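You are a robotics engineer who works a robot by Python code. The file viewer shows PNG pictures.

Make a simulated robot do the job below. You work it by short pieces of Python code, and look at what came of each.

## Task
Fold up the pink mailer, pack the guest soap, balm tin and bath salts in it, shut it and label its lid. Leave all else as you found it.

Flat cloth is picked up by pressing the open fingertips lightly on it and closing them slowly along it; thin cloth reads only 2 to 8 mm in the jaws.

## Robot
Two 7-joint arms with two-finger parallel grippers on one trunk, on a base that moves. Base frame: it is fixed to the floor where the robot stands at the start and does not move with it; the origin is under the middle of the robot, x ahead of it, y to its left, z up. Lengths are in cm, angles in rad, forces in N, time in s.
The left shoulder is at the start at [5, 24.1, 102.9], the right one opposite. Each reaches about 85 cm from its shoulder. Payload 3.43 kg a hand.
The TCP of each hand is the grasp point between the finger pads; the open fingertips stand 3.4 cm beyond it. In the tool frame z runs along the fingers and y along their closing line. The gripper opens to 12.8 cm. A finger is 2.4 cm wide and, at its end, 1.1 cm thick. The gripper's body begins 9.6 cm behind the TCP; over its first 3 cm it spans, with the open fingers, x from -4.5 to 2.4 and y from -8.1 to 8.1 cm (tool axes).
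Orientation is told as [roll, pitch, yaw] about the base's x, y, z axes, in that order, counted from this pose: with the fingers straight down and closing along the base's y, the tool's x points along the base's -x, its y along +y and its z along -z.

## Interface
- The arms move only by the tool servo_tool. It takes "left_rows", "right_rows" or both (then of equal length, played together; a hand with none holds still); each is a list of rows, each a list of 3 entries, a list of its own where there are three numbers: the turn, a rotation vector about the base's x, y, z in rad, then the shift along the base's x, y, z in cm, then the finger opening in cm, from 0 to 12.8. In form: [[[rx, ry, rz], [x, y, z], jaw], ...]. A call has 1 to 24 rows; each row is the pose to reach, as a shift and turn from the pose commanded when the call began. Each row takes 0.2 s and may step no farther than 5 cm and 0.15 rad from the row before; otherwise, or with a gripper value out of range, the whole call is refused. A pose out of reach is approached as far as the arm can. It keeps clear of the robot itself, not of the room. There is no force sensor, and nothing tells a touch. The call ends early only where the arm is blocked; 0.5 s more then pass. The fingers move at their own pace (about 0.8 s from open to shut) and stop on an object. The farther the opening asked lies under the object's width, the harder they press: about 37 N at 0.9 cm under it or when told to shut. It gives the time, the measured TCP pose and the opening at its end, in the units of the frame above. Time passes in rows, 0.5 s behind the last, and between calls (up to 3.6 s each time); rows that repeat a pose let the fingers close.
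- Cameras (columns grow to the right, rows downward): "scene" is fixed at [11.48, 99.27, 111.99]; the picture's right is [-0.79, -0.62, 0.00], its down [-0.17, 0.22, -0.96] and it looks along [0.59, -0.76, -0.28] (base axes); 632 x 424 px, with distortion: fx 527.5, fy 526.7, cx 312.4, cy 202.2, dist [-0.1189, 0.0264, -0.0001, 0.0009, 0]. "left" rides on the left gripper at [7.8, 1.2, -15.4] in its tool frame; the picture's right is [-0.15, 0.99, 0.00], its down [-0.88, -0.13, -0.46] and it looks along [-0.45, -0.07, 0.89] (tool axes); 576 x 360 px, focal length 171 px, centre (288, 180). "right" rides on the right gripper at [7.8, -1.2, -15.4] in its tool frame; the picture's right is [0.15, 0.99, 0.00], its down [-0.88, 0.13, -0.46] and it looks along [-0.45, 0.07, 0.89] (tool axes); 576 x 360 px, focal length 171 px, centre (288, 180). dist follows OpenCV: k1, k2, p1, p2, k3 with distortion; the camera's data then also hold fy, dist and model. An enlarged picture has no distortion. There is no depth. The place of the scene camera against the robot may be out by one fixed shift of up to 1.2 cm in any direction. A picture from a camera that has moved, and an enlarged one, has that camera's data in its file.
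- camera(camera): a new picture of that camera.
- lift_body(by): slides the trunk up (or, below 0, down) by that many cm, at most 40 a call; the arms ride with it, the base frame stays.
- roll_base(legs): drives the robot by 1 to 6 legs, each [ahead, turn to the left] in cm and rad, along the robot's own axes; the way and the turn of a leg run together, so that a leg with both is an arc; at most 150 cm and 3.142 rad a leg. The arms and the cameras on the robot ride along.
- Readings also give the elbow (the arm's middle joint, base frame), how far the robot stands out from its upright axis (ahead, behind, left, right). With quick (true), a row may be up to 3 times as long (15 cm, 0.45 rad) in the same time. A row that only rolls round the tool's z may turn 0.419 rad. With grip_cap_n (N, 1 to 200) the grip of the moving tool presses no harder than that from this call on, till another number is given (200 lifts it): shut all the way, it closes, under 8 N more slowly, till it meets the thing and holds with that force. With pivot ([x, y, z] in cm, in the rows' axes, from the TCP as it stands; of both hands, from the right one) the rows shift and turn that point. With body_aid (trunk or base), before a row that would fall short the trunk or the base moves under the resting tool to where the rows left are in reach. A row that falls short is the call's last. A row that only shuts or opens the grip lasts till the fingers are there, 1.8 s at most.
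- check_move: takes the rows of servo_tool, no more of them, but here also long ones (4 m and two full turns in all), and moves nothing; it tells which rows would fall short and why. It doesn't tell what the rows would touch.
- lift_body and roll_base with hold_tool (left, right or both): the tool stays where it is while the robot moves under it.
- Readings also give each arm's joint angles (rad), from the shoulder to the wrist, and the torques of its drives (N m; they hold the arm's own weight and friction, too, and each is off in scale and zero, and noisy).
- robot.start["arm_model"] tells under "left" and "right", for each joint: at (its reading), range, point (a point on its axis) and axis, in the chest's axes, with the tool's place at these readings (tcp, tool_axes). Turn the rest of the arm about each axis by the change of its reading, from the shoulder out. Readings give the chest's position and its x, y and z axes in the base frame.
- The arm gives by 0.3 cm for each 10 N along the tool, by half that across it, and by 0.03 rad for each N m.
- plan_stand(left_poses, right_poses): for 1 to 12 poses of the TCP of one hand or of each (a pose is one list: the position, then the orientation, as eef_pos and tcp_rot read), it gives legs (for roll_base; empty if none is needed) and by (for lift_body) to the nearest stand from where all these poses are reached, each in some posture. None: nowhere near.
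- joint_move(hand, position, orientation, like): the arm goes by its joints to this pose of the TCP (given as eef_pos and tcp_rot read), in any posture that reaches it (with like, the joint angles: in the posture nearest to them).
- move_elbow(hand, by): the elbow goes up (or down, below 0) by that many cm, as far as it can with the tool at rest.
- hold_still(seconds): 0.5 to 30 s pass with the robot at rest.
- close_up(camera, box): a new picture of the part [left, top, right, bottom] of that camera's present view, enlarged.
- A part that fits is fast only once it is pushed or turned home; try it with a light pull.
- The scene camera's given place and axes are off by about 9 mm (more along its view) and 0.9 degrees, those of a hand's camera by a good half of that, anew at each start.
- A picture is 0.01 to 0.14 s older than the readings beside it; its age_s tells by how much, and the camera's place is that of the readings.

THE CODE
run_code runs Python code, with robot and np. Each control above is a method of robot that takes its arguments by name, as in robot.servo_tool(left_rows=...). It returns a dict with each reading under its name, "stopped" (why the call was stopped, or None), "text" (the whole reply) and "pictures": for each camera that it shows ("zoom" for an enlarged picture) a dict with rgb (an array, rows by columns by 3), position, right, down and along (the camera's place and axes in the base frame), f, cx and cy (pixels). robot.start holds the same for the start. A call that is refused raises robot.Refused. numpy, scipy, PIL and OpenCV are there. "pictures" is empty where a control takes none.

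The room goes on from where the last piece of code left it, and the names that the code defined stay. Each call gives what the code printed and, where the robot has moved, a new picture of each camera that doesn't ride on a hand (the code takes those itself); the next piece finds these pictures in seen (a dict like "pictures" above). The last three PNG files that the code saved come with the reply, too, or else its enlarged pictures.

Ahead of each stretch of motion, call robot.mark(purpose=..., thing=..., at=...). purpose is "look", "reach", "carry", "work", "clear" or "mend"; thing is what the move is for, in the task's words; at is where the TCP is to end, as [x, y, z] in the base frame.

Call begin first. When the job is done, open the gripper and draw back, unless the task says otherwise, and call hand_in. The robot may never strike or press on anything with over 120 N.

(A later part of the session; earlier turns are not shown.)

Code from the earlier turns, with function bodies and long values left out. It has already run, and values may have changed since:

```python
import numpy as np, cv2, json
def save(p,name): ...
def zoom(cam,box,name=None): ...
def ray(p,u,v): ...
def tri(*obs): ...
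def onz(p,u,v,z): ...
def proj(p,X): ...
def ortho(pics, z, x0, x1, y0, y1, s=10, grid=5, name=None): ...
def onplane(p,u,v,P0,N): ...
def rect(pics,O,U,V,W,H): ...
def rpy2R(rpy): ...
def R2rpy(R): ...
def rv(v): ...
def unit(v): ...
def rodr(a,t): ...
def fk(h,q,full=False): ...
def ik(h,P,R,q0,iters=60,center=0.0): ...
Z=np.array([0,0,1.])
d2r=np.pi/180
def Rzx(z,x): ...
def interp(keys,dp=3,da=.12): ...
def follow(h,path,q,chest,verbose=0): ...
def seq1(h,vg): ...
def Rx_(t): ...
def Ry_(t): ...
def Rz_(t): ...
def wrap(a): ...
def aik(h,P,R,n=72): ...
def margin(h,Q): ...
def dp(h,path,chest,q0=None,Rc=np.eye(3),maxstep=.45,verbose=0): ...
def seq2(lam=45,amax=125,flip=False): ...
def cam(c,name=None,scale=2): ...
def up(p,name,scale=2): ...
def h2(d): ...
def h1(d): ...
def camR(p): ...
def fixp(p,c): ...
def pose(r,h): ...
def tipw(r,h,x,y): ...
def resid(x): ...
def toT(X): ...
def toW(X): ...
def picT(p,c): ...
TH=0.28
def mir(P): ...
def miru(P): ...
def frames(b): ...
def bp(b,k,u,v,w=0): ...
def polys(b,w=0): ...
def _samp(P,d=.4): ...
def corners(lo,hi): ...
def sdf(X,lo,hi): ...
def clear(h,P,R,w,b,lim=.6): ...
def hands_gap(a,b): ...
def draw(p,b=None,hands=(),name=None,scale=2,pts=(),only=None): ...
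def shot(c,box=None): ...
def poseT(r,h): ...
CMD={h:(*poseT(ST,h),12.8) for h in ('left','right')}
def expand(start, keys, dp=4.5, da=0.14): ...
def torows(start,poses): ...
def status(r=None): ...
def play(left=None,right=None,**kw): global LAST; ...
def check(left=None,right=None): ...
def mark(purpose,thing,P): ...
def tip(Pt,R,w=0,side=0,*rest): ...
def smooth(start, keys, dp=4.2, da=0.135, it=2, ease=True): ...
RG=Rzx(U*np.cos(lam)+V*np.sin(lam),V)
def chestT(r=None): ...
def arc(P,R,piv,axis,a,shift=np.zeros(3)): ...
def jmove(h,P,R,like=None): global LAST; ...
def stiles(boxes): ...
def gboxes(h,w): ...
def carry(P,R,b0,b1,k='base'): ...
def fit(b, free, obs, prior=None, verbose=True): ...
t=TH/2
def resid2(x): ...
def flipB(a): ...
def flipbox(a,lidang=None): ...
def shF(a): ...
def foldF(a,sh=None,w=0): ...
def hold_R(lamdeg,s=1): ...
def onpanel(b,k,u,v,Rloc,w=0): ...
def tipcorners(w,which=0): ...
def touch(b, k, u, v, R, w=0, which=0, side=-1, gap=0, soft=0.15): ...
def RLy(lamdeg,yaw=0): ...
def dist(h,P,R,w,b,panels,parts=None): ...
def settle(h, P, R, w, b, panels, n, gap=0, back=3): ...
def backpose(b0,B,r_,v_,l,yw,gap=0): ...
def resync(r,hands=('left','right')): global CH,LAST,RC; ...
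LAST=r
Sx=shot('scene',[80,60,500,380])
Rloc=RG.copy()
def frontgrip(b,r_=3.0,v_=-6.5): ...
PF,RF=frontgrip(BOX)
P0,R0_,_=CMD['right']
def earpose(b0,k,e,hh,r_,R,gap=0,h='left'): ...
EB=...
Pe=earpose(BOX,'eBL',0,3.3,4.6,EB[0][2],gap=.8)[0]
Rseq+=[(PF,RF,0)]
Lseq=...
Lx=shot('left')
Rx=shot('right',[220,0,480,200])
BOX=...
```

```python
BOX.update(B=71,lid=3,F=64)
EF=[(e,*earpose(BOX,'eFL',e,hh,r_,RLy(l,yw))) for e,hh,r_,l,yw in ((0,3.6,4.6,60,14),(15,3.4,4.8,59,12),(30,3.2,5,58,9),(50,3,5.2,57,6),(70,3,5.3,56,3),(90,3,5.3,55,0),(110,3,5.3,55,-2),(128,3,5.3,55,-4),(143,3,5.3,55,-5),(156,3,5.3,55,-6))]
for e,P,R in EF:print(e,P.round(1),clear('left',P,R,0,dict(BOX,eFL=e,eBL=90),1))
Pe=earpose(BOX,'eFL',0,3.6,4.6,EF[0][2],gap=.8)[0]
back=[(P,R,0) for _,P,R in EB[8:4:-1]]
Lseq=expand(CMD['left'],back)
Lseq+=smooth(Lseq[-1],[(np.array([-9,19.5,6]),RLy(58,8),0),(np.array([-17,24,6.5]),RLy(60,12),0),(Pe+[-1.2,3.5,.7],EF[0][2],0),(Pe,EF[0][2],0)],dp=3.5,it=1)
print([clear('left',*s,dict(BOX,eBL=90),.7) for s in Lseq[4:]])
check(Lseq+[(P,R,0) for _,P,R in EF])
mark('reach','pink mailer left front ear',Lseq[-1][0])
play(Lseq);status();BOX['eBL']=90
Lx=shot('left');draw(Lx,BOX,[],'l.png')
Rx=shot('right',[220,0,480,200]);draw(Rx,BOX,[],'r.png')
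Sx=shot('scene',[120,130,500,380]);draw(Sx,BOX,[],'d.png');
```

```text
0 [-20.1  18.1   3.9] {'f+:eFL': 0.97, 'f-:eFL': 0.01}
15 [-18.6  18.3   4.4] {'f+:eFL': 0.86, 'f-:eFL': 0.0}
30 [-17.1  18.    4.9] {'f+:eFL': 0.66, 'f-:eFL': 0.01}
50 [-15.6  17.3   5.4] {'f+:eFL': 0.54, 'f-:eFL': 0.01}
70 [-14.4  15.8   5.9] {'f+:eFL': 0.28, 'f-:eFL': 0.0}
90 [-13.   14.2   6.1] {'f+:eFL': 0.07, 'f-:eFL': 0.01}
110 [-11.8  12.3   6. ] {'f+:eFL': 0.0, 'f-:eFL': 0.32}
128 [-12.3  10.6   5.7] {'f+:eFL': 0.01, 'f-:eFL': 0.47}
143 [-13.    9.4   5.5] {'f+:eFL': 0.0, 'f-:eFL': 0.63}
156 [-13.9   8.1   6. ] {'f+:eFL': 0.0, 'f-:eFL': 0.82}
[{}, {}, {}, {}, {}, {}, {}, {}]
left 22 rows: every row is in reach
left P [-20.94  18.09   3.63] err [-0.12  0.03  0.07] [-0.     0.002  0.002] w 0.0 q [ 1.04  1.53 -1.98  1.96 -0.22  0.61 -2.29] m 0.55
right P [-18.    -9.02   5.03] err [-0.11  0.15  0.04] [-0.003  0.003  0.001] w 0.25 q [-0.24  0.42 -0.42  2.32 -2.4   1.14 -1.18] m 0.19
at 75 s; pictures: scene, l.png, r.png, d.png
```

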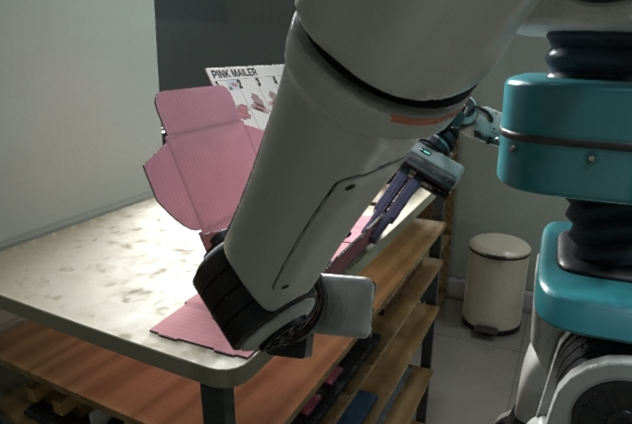

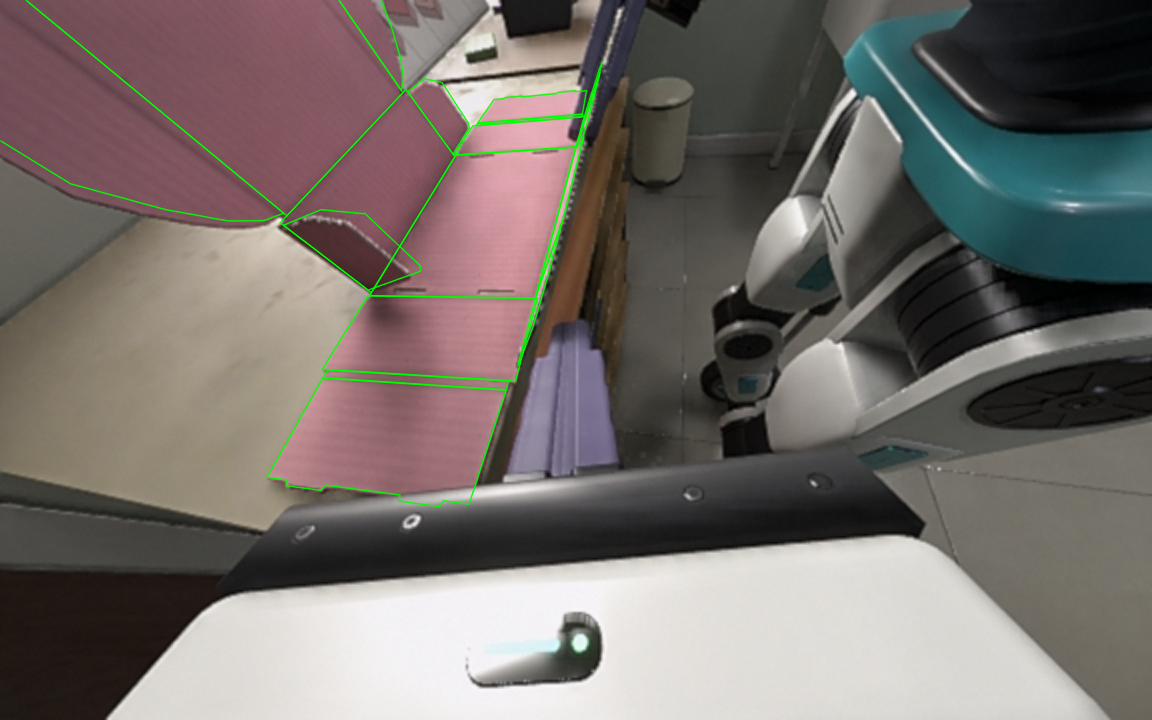

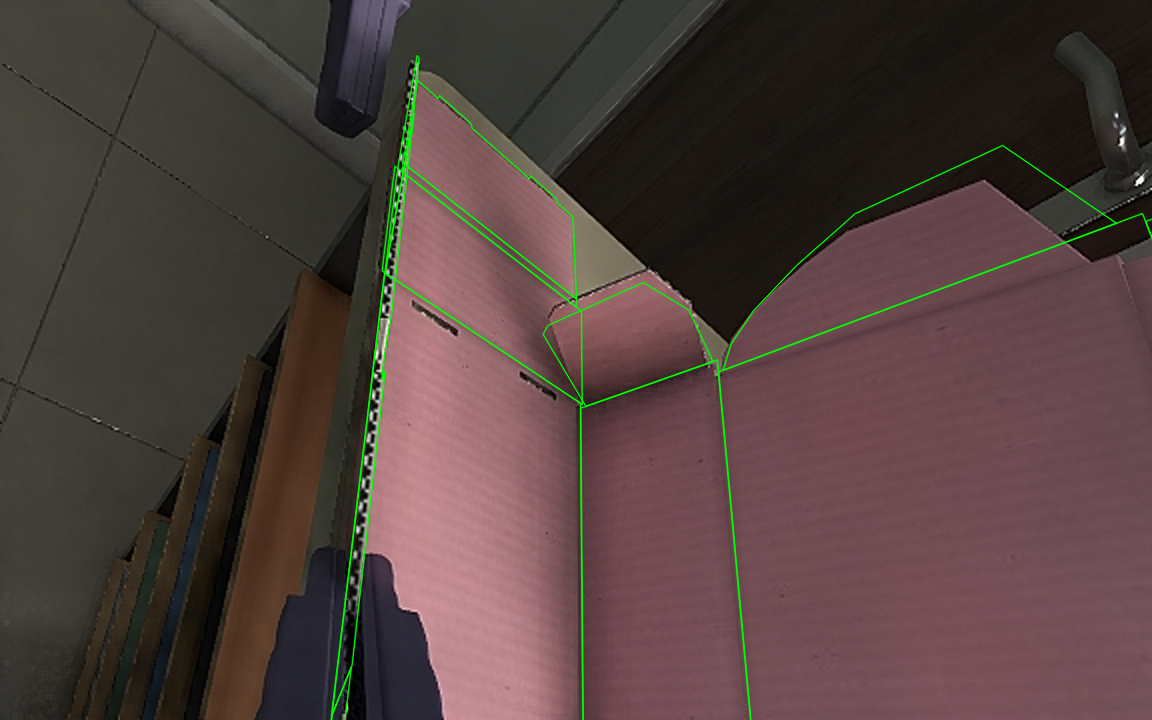

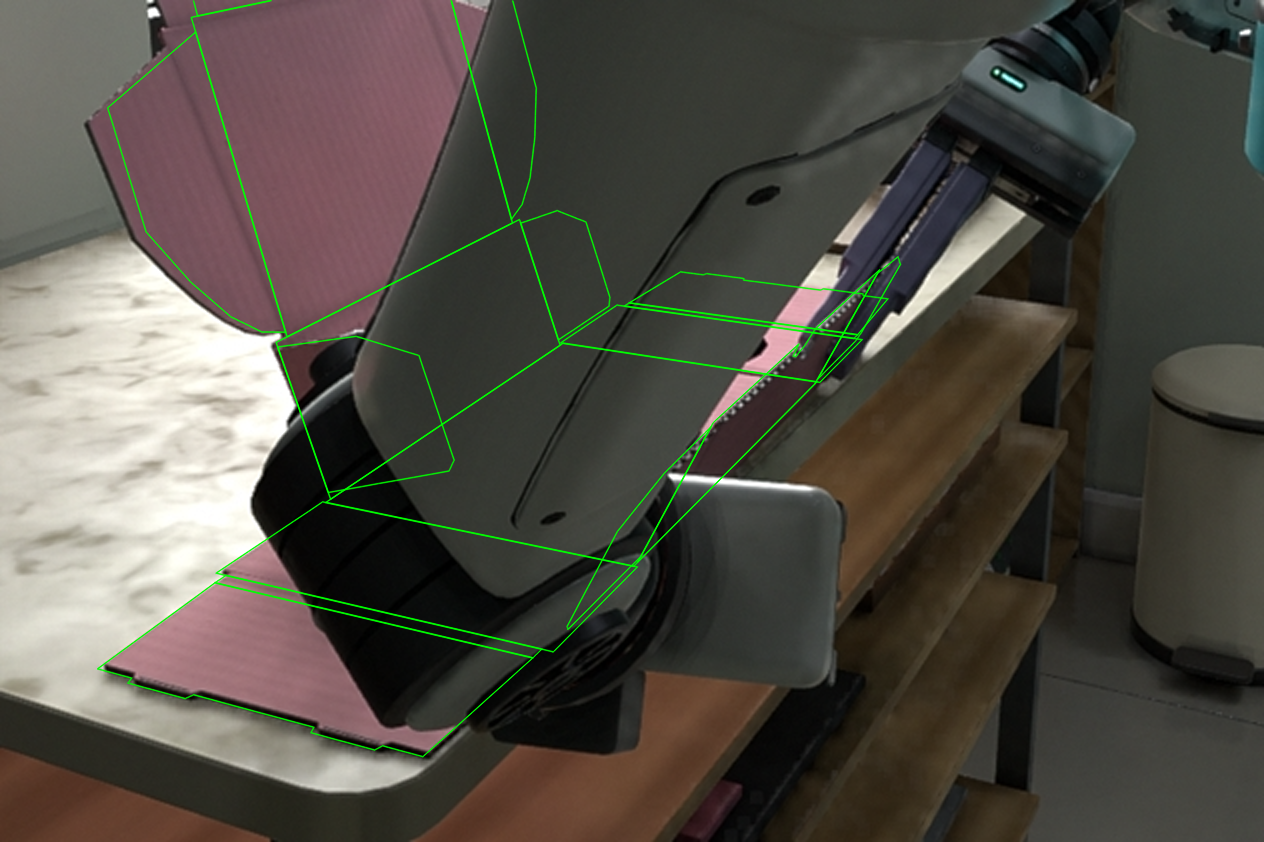

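```python
BOX=fit(BOX,['u','v','yaw','B','eBL','lid'],[(Lx,2,[('base',-3.65,10.15,t,496,292),('base',3.65,10.15,t,410,290),('eBL',12.05,17,0,347,222),('eBL',7.65,17,0,408,272),('B',13.85,10.45,0,279,228)]),
(Rx,2,[('base',-3.65,10.15,t,435,318),('base',3.65,10.15,t,537,385),('eBL',12.05,17,0,648,268),('eBL',7.65,17,0,553,308),('fL',24.7,15.7,t,986,180),('fL',19.9,15.7,t,849,229),('lid',27.3,9.7,t,1120,256)]),
(Sx,2,[('iL',6.35,25.05,t,105,665),('fL',24.7,15.7,t,90,121),('fL',19.9,15.7,t,136,240)])])
```

```text
{'u': -9.02, 'v': 0.1, 'yaw': 2.41, 'B': 67.2, 'eBL': 80.03, 'lid': -0.92} rms cm 0.144 max 0.42
at 75 s; pictures: none, as the robot has not moved
```

```python
BOX.update(lid=0,F=64)
EF=[(e,*earpose(BOX,'eFL',e,hh,r_,RLy(l,yw))) for e,hh,r_,l,yw in ((0,3.6,4.6,60,14),(15,3.4,4.8,59,12),(30,3.2,5,58,9),(50,3,5.2,57,6),(70,3,5.3,56,3),(90,3,5.2,55,0),(110,3,5.2,55,-2),(128,3,5.2,55,-4),(143,3,5.2,55,-6),(156,3,5.2,55,-8),(167,3,5.2,55,-9),(174,3,5.2,55,-10))]
for e,P,R in EF[-4:]:print(e,P.round(1),clear('left',P,R,0,dict(BOX,eFL=e),1))
EB=[(e,*earpose(BOX,'eBL',e,hh,r_,RLy(l,yw))) for e,hh,r_,l,yw in ((76,2.6,5.1,57,3),(92,2.4,5.2,57,6),(110,2.2,5.2,57,8),(128,2.1,5.2,57,10),(143,2,5.2,57,11),(156,2,5.2,57,12),(167,2,5.2,57,13),(176,2,5.2,57,14))]
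for e,P,R in EB:print(e,P.round(1),clear('left',P,R,0,dict(BOX,eFL=88,eBL=e),1))
Lseq=expand(CMD['left'],[(P,R,0) for _,P,R in EF])
check(Lseq)
mark('work','pink mailer left front ear',Lseq[-1][0])
play(Lseq);status();BOX['eFL']=174
Lx=shot('left');draw(Lx,BOX,[],'l.png')
Rx=shot('right',[220,0,480,200]);draw(Rx,BOX,[],'r.png');
```

```text
143 [-13.2   9.4   5.5] {'f+:eFL': 0.0, 'f-:eFL': 0.66}
156 [-14.    8.1   5.9] {'f+:eFL': 0.0, 'f-:eFL': 0.79}
167 [-14.9   7.3   6.1] {'f+:eFL': 0.0, 'f-:eFL': 0.85}
174 [-15.4   7.    6. ] {'f+:F': 0.52, 'f+:eFL': 0.0, 'f-:eFL': 0.91}
76 [-5.3 15.6  5.3] {'f+:eBL': 0.01, 'f-:eBL': 0.22}
92 [-6.5 14.1  5.2] {'f+:eBL': 0.0, 'f-:eBL': 0.03}
110 [-7.6 12.4  4.9] {'f+:eBL': 0.24, 'f-:eBL': 0.01}
128 [-7.1 10.8  4.6] {'f+:eBL': 0.45, 'f-:eBL': 0.0}
143 [-6.3  9.7  4.3] {'f+:eBL': 0.66, 'f-:eBL': 0.0}
156 [-5.3  8.6  4.7] {'f+:eBL': 0.84, 'f-:eBL': 0.0}
167 [-4.3  7.9  5. ] {'f+:eBL': 0.91, 'f-:eBL': 0.0, 'rail:fL': 0.85}
176 [-3.6  7.6  4.9] {'f-:B': 0.38, 'f+:eBL': 0.98, 'f-:eBL': 0.0, 'rail:fL': 0.24}
left 12 rows: every row is in reach
left P [-15.37   7.04   5.9 ] err [ 0.07  0.04 -0.07] [ 0.007 -0.003  0.01 ] w 0.0 q [ 1.35  1.09 -2.01  1.88 -0.65  0.7  -1.74] m 0.55
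right P [-18.17  -9.06   5.04] err [-0.28  0.12  0.05] [-0.005  0.002  0.008] w 0.25 q [-0.24  0.42 -0.42  2.32 -2.4   1.14 -1.18] m 0.19
at 78 s; pictures: scene, l.png, r.png
```

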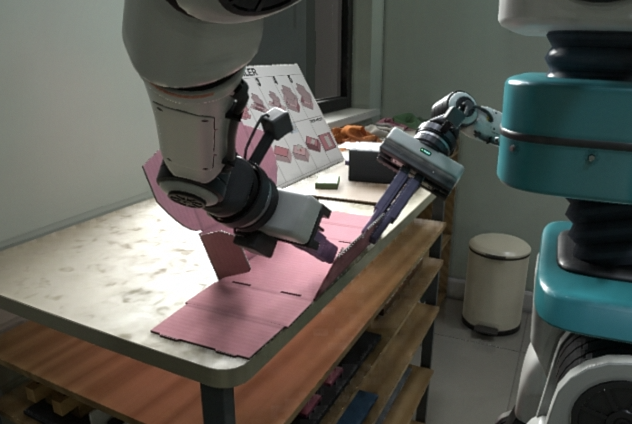

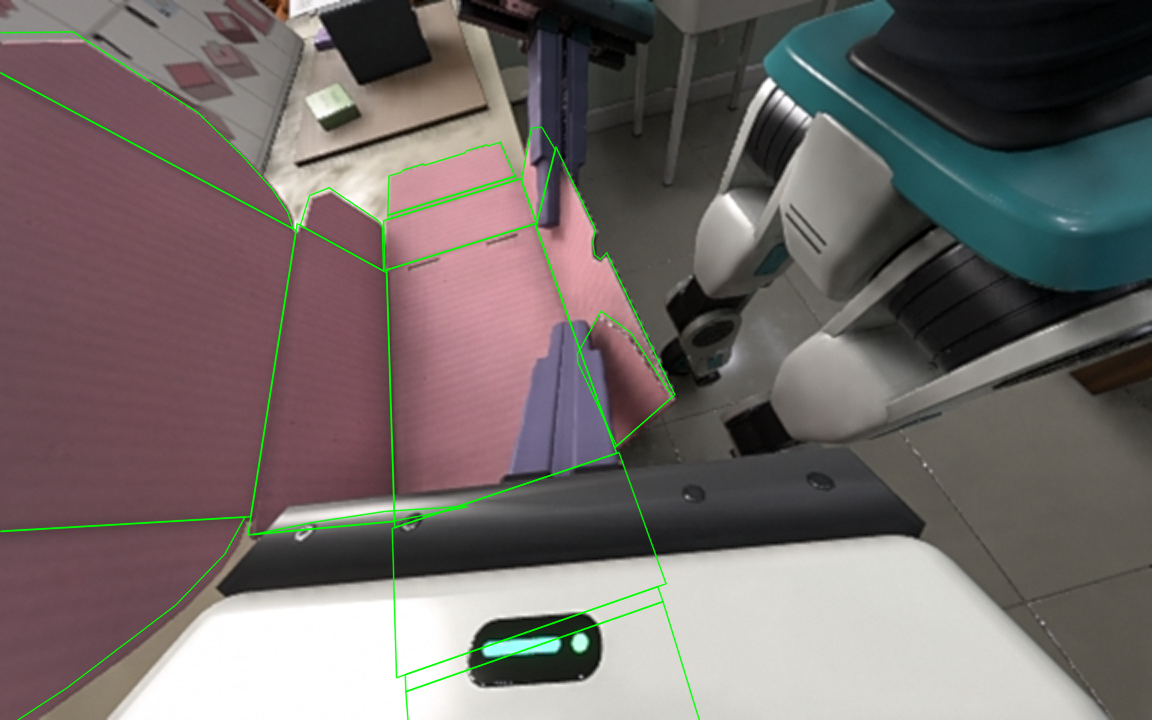

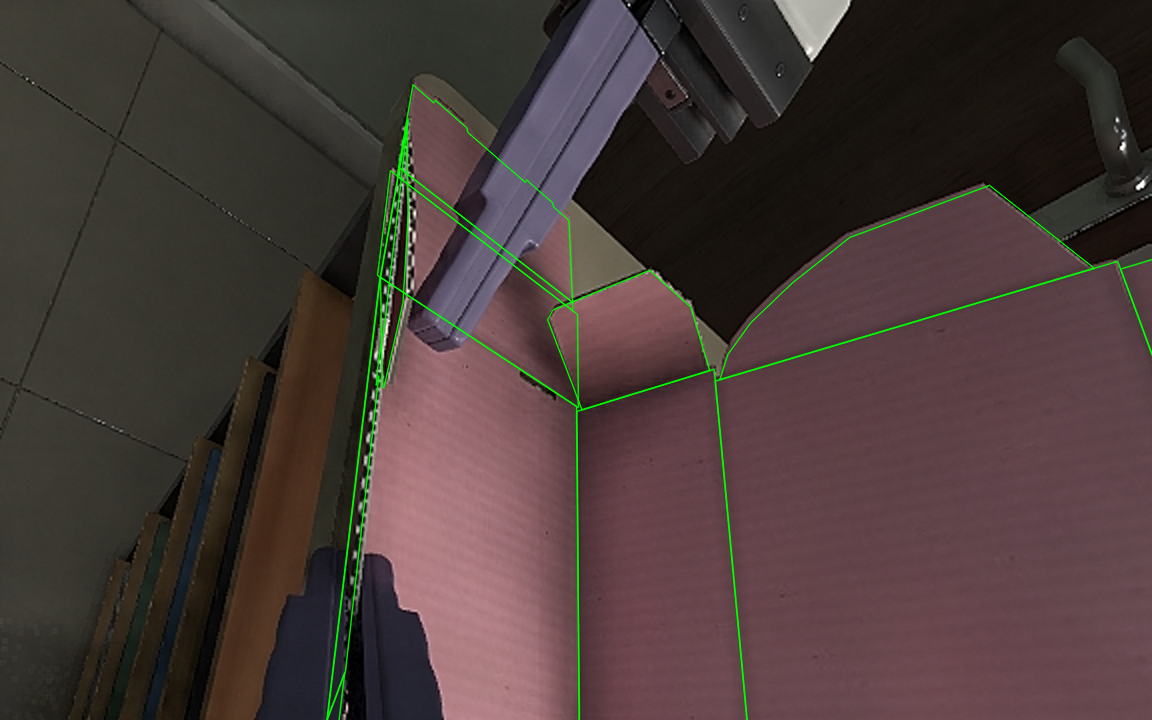

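```python
bk=[(P,R,0) for _,P,R in (EF[9],EF[7],EF[6],EF[5])]
mid=[(EF[5][1]+[1.5,1.7,-.2],RLy(56,1),0),(EB[0][1]+[-2,1,.2],RLy(57,2),0)]
Lseq=expand(CMD['left'],bk+mid+[(P,R,0) for _,P,R in EB])
print([clear('left',*s,dict(BOX,eFL=88,eBL=80),.4) for s in Lseq[4:8]])
mark('work','pink mailer left back ear',Lseq[-1][0])
play(Lseq);status();BOX.update(eFL=88,eBL=174)
Lx=shot('left');draw(Lx,BOX,[],'l.png')
Rx=shot('right',[220,0,480,200]);draw(Rx,BOX,[],'r.png');
```

```text
[{}, {}, {}, {'f+:eBL': 0.31}]
left P [-3.56  7.63  4.99] err [0.05 0.02 0.05] [ 0.003  0.007 -0.002] w 0.0 q [ 1.31  1.   -1.96  1.69 -0.4   0.47 -1.72] m 0.61
right P [-18.08  -8.95   5.02] err [-0.2   0.22  0.03] [-0.006  0.    -0.004] w 0.25 q [-0.25  0.41 -0.41  2.33 -2.41  1.16 -1.18] m 0.19
at 81 s; pictures: scene, l.png, r.png
```

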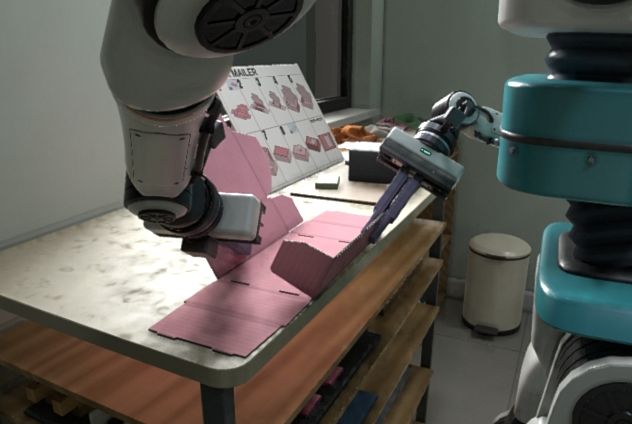

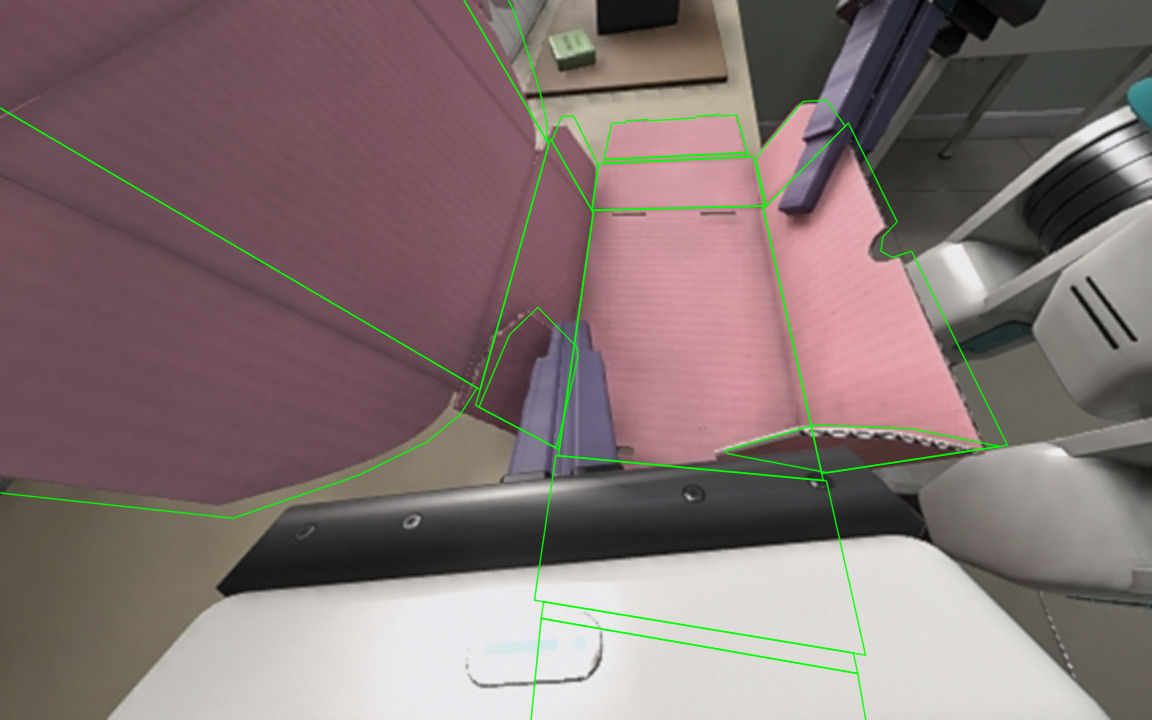

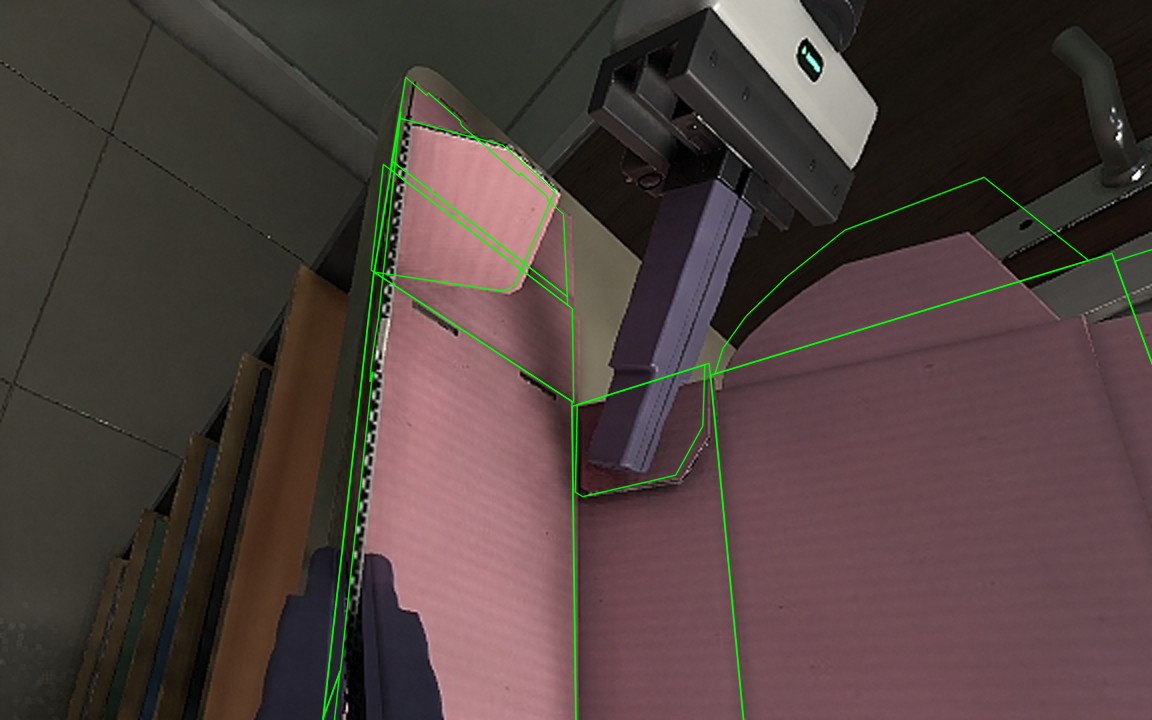

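```python
BOX.update(eBL=87,B=67)
b1=dict(BOX,u=-11.55,v=0,yaw=0,F=90.5)
Lseq=expand(CMD['left'],[(P,R,0) for _,P,R in (EB[5],EB[3],EB[2],EB[1])])
RLp=RLy(84)
def presspose(b,B,dz=0,w=5.1):
    c=bp(dict(b,B=B,eBL=90),'eBL',13.35,14.4);Rb=frames(b)['base'][0];R=Rb@RLp
    # lower side face of the back finger, 1.9 cm from its tip, on the ear's corner
    return c+Rb@np.array([.2-(w/2+.55),0,dz])+R@np.array([1.2,0,-1.5]),R,w
Pp,Rp_,_=presspose(b1,67,1.3)
Lseq+=smooth(Lseq[-1],[(EB[1][1]+[-1.5,3,3.5],RLy(66,3),1),(Pp+[0,3.5,1.5],RLy(80),5.1),(Pp,Rp_,5.1)],dp=2.2,it=1)
G0=CMD['right'][:2];n0=6;n1=6
mv=[dict(BOX,**{k:BOX[k]+(b1[k]-BOX[k])*s for k in ('u','v','yaw','F')}) for s in (0,)*n0+(.08,.27,.5,.73,.92,1)]
Rseq=[(*carry(*G0,BOX,b,'F'),0) for b in mv]
print(len(Lseq),[clear('left',*s,mv[min(i,len(mv)-1)],.5) for i,s in enumerate(Lseq) if i>3])
check(Lseq,Rseq)
mark('reach','pink mailer left ears',Pp)
play(Lseq,Rseq);status();BOX=dict(b1)
Lx=shot('left');draw(Lx,BOX,[],'l.png')
Rx=shot('right',[220,0,480,200]);draw(Rx,BOX,[('left',*poseT(LAST,'left'),5.1)],'r.png');
```

```text
11 [{'f+:eBL': 0.15, 'f-:eBL': 0.29}, {}, {}, {}, {}, {}, {}]
left 11 rows: every row is in reach
right 12 rows: every row is in reach
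left P [-8.71 12.13 10.29] err [-0.07  0.32  0.07] [-0.001  0.004  0.004] w 5.11 q [ 1.06  1.06 -1.78  1.44  0.01  1.15 -2.26] m 0.74
right P [-18.35  -8.86   5.58] err [0.05 0.04 0.07] [-0.    -0.003  0.001] w 0.25 q [-0.02  0.33 -0.38  2.2  -2.18  1.54 -0.85] m 0.31
at 84 s; pictures: scene, l.png, r.png
```

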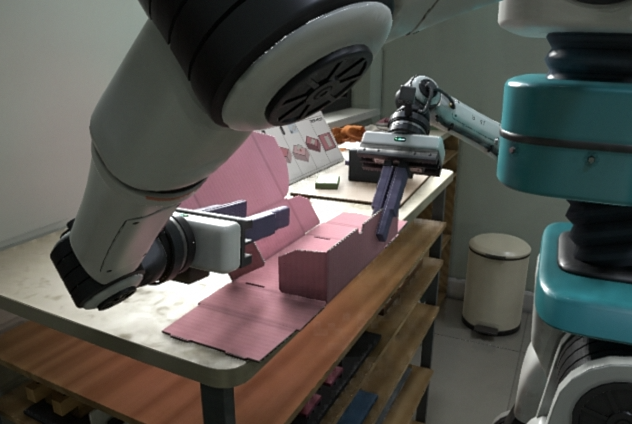

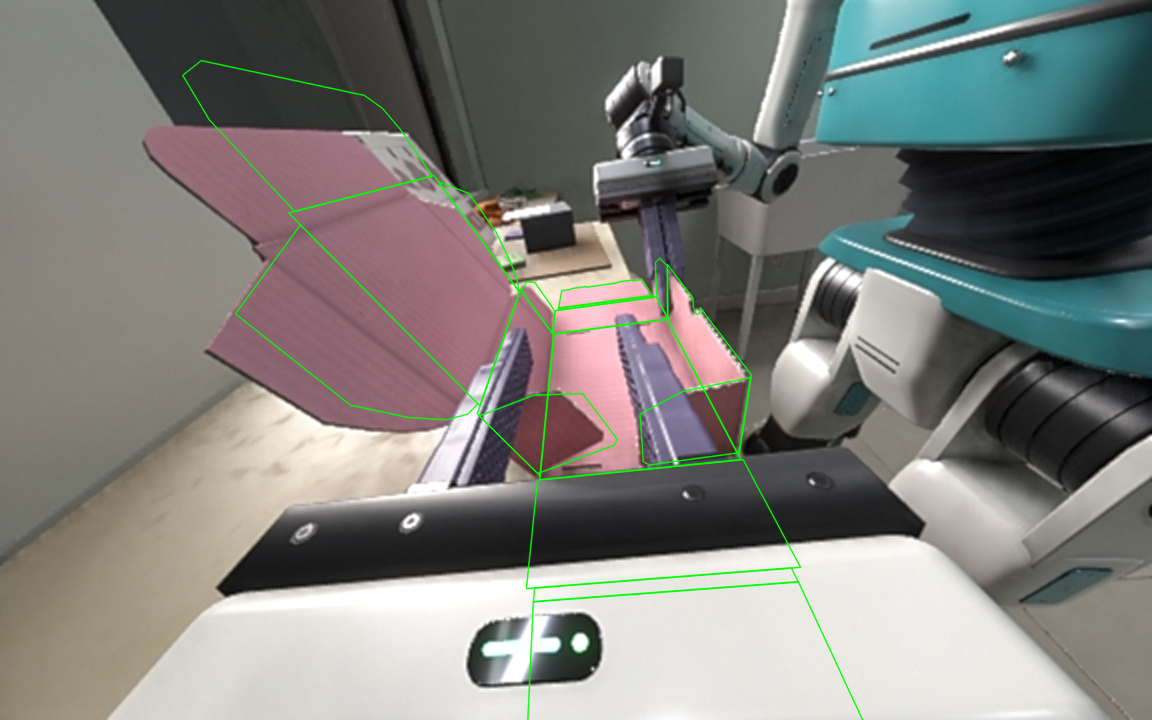

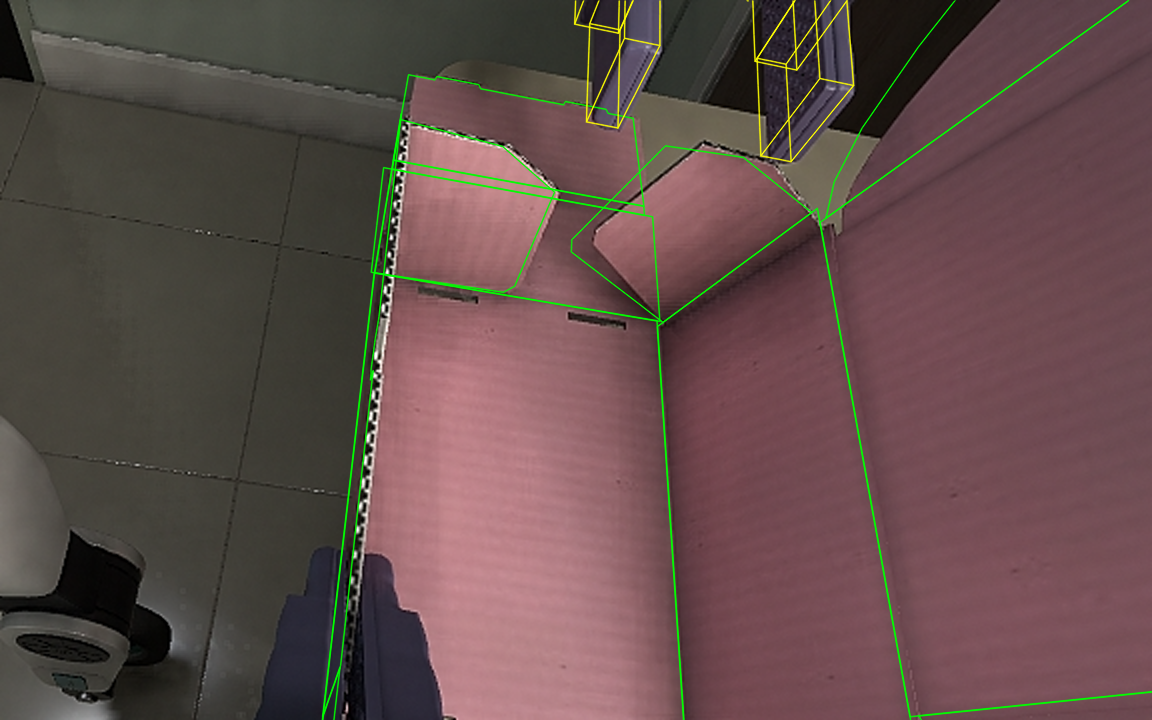

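```python
BOX=fit(BOX,['u','v','yaw','B','eBL','lid','eFL'],[(Lx,2,[('base',3.65,10.15,t,582,467),('eBL',12.05,17,0,563,390),('eBL',7.65,17,0,601,433),('fL',24.7,15.7,t,208,351),('fL',19.9,15.7,t,328,421),('F',-13.85,10.45,0,750,375)]),
(Rx,2,[('base',-3.65,10.15,t,448,296),('base',3.65,10.15,t,597,320),('eBL',12.05,17,0,704,143),('eBL',7.65,17,0,593,231),('eBL',13.35,14.4,0,774,164),('eFL',-12.05,17,0,557,190),('eFL',-13.35,14.4,0,510,146),('eFL',-7.65,17,0,518,286)])])
draw(Rx,BOX,[],'r.png');draw(Lx,BOX,[],'l.png');
```

```text
{'u': -11.49, 'v': -0.09, 'yaw': -0.8, 'B': 60.05, 'eBL': 86.79, 'lid': -2.46, 'eFL': 86.47} rms cm 0.106 max 0.31
at 84 s; pictures: r.png, l.png
```

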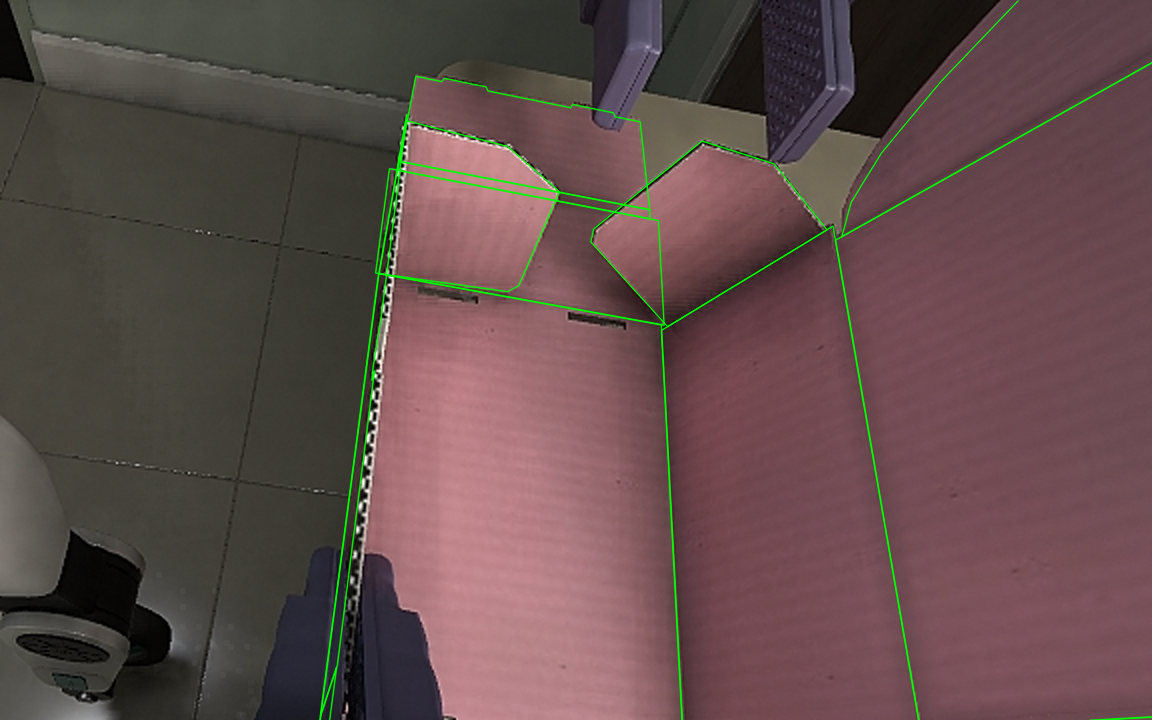

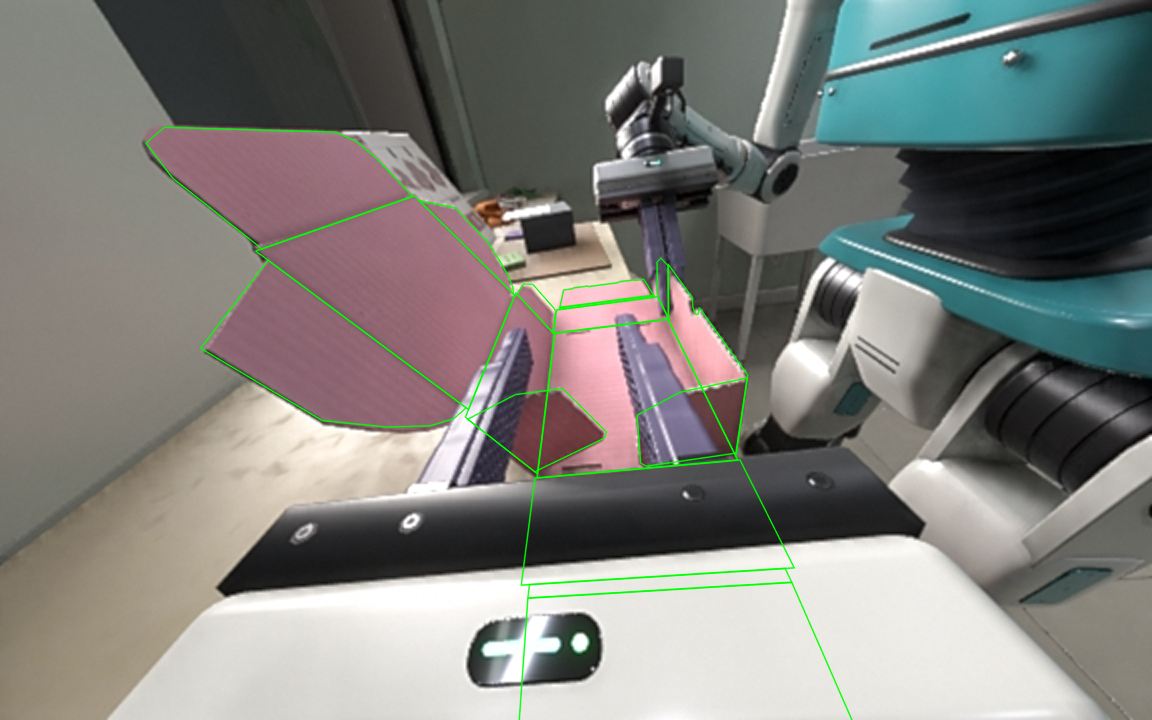

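```python
def presspose(b,B,dz=0,w=5.2):
    bb=dict(b,B=B);c=bp(bb,'eBL',13.35,14.4);Rb=frames(b)['base'][0];R=Rb@RLp
    P=c+Rb@np.array([-.3-w/2,0,0])+R@np.array([1.2,0,-1.5])
    P=settle('left',P,R,w,bb,['eBL'],-Z,gap=-TH/2,back=2)
    return P+Z*dz,R,w
ks=[presspose(BOX,60,.5)+(2,),presspose(BOX,60,-.15)+(2,)]+[presspose(BOX,B,-.25) for B in (63,67,72,77,82,86,89,91.3)]
for k in ks:print(k[0].round(2))
Lseq=expand(CMD['left'],ks)
mark('work','pink mailer walls',Lseq[-1][0])
play(Lseq);status();BOX.update(B=90.5,lid=0)
Lx=shot('left');draw(Lx,BOX,[],'l.png')
Rx=shot('right',[220,0,480,200]);draw(Rx,BOX,[('left',*poseT(LAST,'left'),5.2)],'r.png');
```

```text
[-7.49 11.89  9.52]
[-7.49 11.89  8.87]
[-7.88 11.9   8.73]
[-8.41 11.9   8.67]
[-9.05 11.91  8.55]
[-9.68 11.92  8.36]
[-10.29  11.93   8.13]
[-10.76  11.93   7.91]
[-11.11  11.94   7.76]
[-11.36  11.94   7.63]
left P [-11.2   12.04   7.9 ] err [0.16 0.1  0.27] [-0.004 -0.003 -0.001] w 5.09 q [ 0.98  1.07 -1.77  1.44  0.    1.16 -2.34] m 0.66
right P [-18.38  -8.86   5.58] err [0.02 0.04 0.07] [-0.    -0.005 -0.   ] w 0.25 q [-0.03  0.33 -0.38  2.2  -2.18  1.54 -0.84] m 0.31
at 87 s; pictures: scene, l.png, r.png
```

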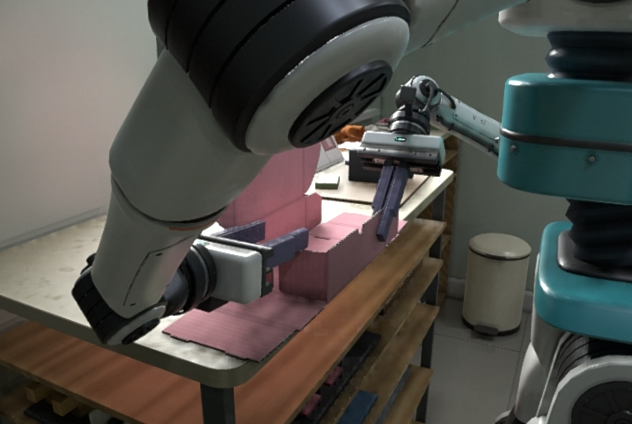

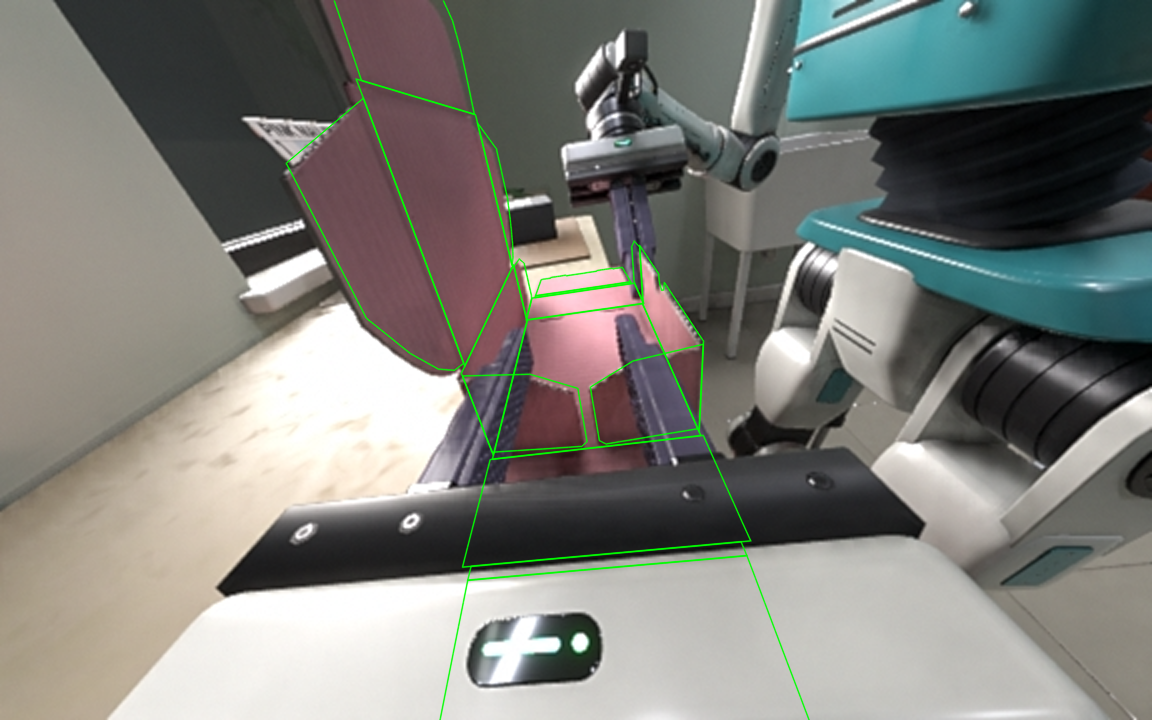

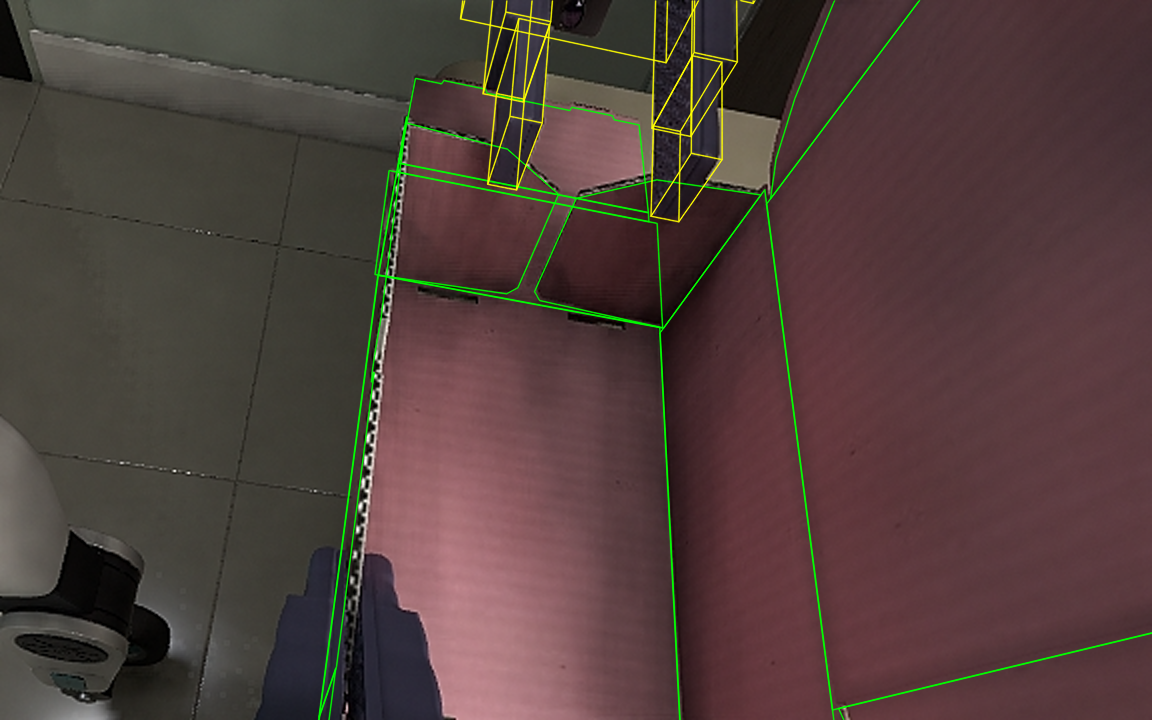

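```python
draw(shot('right',[300,25,420,105]),None,[],'r.png')
def RRy(lamdeg,yaw=0): return rv(Z*-yaw*d2r)@hold_R(lamdeg,1)
BOX.update(B=89.7,F=90)
ER=[(e,*earpose(BOX,'eFR',e,hh,r_,RRy(l,yw),h='right')) for e,hh,r_,l,yw in ((0,3.4,4.6,58,12),(15,3.2,4.8,57,10),(30,3,5,56,8),(50,2.8,5.2,55,5),(70,2.6,5.3,55,2),(90,2.6,5.2,55,0),(110,2.6,5.2,55,-3),(128,2.6,5.2,55,-6),(143,2.6,5.2,55,-9),(156,2.6,5.2,55,-11),(167,2.6,5.2,55,-13),(175,2.6,5.2,55,-14))]
for e,P,R in ER:print(e,P.round(1),clear('right',P,R,0,dict(BOX,eFR=e),.8))
EBR=[(e,*earpose(BOX,'eBR',e,hh,r_,RRy(l,yw),h='right')) for e,hh,r_,l,yw in ((0,3.2,4.6,64,-10),(15,3.1,4.8,63,-8),(30,3,5,62,-5),(50,2.8,5.2,62,-1),(70,2.6,5.3,62,3),(90,2.6,5.2,62,7),(110,2.6,5.2,63,11),(128,2.6,5.2,64,14),(143,2.6,5.2,65,17),(156,2.6,5.2,66,19),(167,2.6,5.2,66,21),(175,2.6,5.2,66,22))]
for e,P,R in EBR:print(e,P.round(1),clear('right',P,R,0,dict(BOX,eFR=88,eBR=e),.8))
```

```text
0 [-20.6 -18.1   4.7] {'f+:eFR': 0.0}
15 [-19.2 -18.3   4.2] {'f+:eFR': 0.0}
30 [-17.8 -18.2   4.1] {'f+:eFR': 0.01}
50 [-16.1 -17.2   3.9] {'f+:eFR': 0.01, 'f-:eFR': 0.57, 'f+:oR': 0.71, 'f-:oR': 0.7}
70 [-14.9 -15.9   3.7] {'f+:eFR': 0.01, 'f-:eFR': 0.35, 'f+:oR': 0.49, 'f-:oR': 0.5, 'f+:table': 0.77, 'f-:table': 0.77}
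90 [-13.5 -14.1   3.7] {'f+:eFR': 0.01, 'f-:eFR': 0.02, 'f+:oR': 0.52, 'f-:oR': 0.52, 'f+:table': 0.77, 'f-:table': 0.77}
110 [-12.4 -12.2   3.7] {'f+:base': 0.49, 'f-:base': 0.5, 'f+:eFR': 0.24, 'f-:eFR': 0.0, 'f-:oR': 0.78, 'f+:table': 0.77, 'f-:table': 0.77}
128 [-13.  -10.7   3.7] {'f+:base': 0.49, 'f-:base': 0.51, 'f+:eFR': 0.47, 'f-:eFR': 0.01, 'f+:table': 0.77, 'f-:table': 0.77}
143 [-13.8  -9.6   3.7] {'f+:base': 0.5, 'f-:base': 0.5, 'f+:eFR': 0.64, 'f-:eFR': 0.01, 'rail:fR': 0.71, 'f+:table': 0.78, 'f-:table': 0.78}
156 [-14.7  -8.9   3.7] {'f+:base': 0.5, 'f-:base': 0.51, 'f+:eFR': 0.76, 'f-:eFR': 0.01, 'f+:table': 0.78, 'f-:table': 0.78}
167 [-15.5  -8.5   3.7] {'f+:base': 0.52, 'f-:base': 0.53, 'f-:eFR': 0.01}
175 [-16.   -8.3   3.8] {'f+:base': 0.58, 'f-:base': 0.58, 'f-:F': 0.45, 'f-:eFR': 0.01, 'F-:eFR': 0.69}
0 [ -2.9 -18.4   4.2] {'f-:eBR': 0.0}
15 [ -4.3 -18.6   3.8] {'f-:eBR': 0.0}
30 [ -5.7 -18.4   3.7] {'f-:eBR': 0.0, 'f+:oR': 0.78, 'f-:oR': 0.78}
50 [ -7.5 -17.5   3.5] {'f+:eBR': 0.62, 'f-:eBR': 0.01, 'f+:oR': 0.57, 'f-:oR': 0.57}
70 [ -8.7 -16.1   3.3] {'f+:eBR': 0.41, 'f-:eBR': 0.01, 'f+:oR': 0.4, 'f-:oR': 0.39, 'f+:table': 0.65, 'f-:table': 0.65}
90 [ -9.6 -14.3   3.3] {'f+:eBR': 0.1, 'f-:eBR': 0.01, 'f+:oR': 0.37, 'f-:oR': 0.37, 'f+:table': 0.65, 'f-:table': 0.65}
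110 [-11.2 -12.2   3.2] {'f+:base': 0.36, 'f-:base': 0.35, 'f-:eFR': -0.1, 'f+:eBR': 0.01, 'f-:eBR': 0.14, 'f+:oR': 0.72, 'f+:table': 0.63, 'f-:table': 0.63}
128 [-10.7 -10.6   3.2] {'f+:base': 0.34, 'f-:base': 0.33, 'f-:eFR': 0.04, 'F-:eFR': -0.24, 'f+:eBR': 0.0, 'f-:eBR': 0.38, 'f+:table': 0.61, 'f-:table': 0.61}
143 [-9.9 -9.6  3.1] {'f+:base': 0.31, 'f-:base': 0.31, 'f-:eFR': 0.64, 'F-:eFR': -0.02, 'f+:eBR': 0.01, 'f-:eBR': 0.56, 'f+:table': 0.59, 'f-:table': 0.59}
156 [-9.  -8.9  3.1] {'f+:base': 0.31, 'f-:base': 0.31, 'F-:eFR': 0.56, 'f+:eBR': 0.0, 'f-:eBR': 0.73, 'f+:table': 0.59, 'f-:table': 0.59}
167 [-8.2 -8.5  3.1] {'f+:base': 0.34, 'f-:base': 0.34, 'f+:eBR': 0.01, 'f+:table': 0.62, 'f-:table': 0.62}
175 [-7.5 -8.3  3.2] {'f+:base': 0.4, 'f-:base': 0.4, 'f+:B': 0.43, 'f+:eBR': 0.01, 'f+:table': 0.68, 'f-:table': 0.68}
at 87 s; pictures: r.png
```

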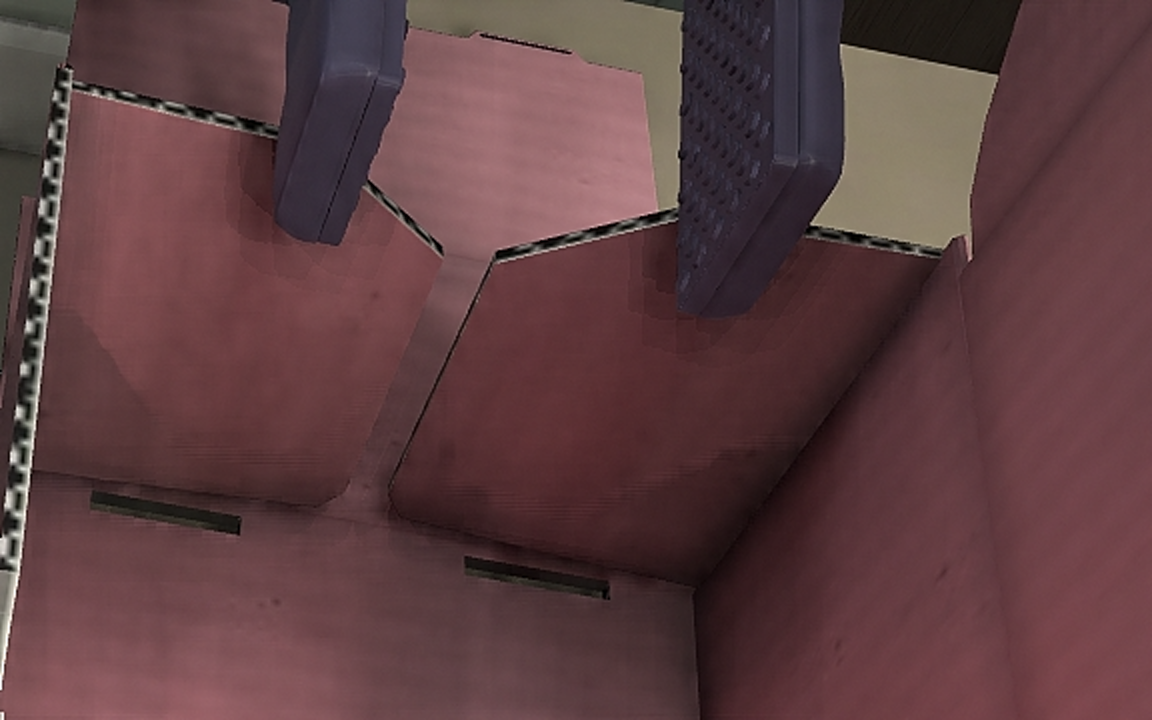

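```python
ER=[(e,*earpose(BOX,'eFR',e,hh,r_,RRy(l,yw),h='right')) for e,hh,r_,l,yw in ((0,3.6,4.6,58,12),(15,3.4,4.8,57,10),(30,3.2,5,56,8),(50,3,5.2,55,5),(70,3,5.3,55,2),(90,3,5.2,55,0),(110,3,5.2,55,-3),(128,3,5.2,55,-6),(143,3,5.2,55,-9),(156,3,5.2,55,-11),(167,3,5.2,55,-13),(175,3,5.2,55,-14))]
P0,R0_,_=CMD['right']
Pe=earpose(BOX,'eFR',0,3.6,4.6,ER[0][2],gap=.9,h='right')[0]
Rseq=[(P0,R0_,0),(P0,R0_,2.2)]
Rseq+=smooth(Rseq[-1],[(P0-R0_[:,2]*7.5,R0_,2.2),(P0-R0_[:,2]*8+[-3,-1,0],RRy(50,5),1),(Pe+[-1,-1,1],ER[0][2],0),(Pe,ER[0][2],0)],dp=2.6,it=1)
print([clear('right',*s,BOX,.4) for s in Rseq[1:]])
Lseq=[(CMD['left'][0]+[0,0,-.15],*CMD['left'][1:])]
mark('reach','pink mailer right front ear',Pe)
check(None,Rseq+[(P,R,0) for _,P,R in ER])
play(Lseq,Rseq);status()
Lx=shot('left',[200,100,380,250]);draw(Lx,BOX,[],'l.png')
Rx=shot('right');draw(Rx,BOX,[],'r.png');
```

```text
[{}, {}, {}, {}, {}, {}, {}, {}, {}]
right 22 rows: every row is in reach
left P [-11.3   11.96   7.94] err [0.07 0.02 0.46] [-0.011  0.001 -0.002] w 5.09 q [ 0.98  1.07 -1.77  1.44  0.    1.17 -2.34] m 0.66
right P [-21.58 -18.13   4.75] err [-0.09 -0.08 -0.1 ] [ 0.008 -0.    -0.002] w 0.02 q [-0.5   0.36  0.1   2.25 -1.83  1.34 -1.21] m 0.26
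at 90 s; pictures: scene, l.png, r.png
```

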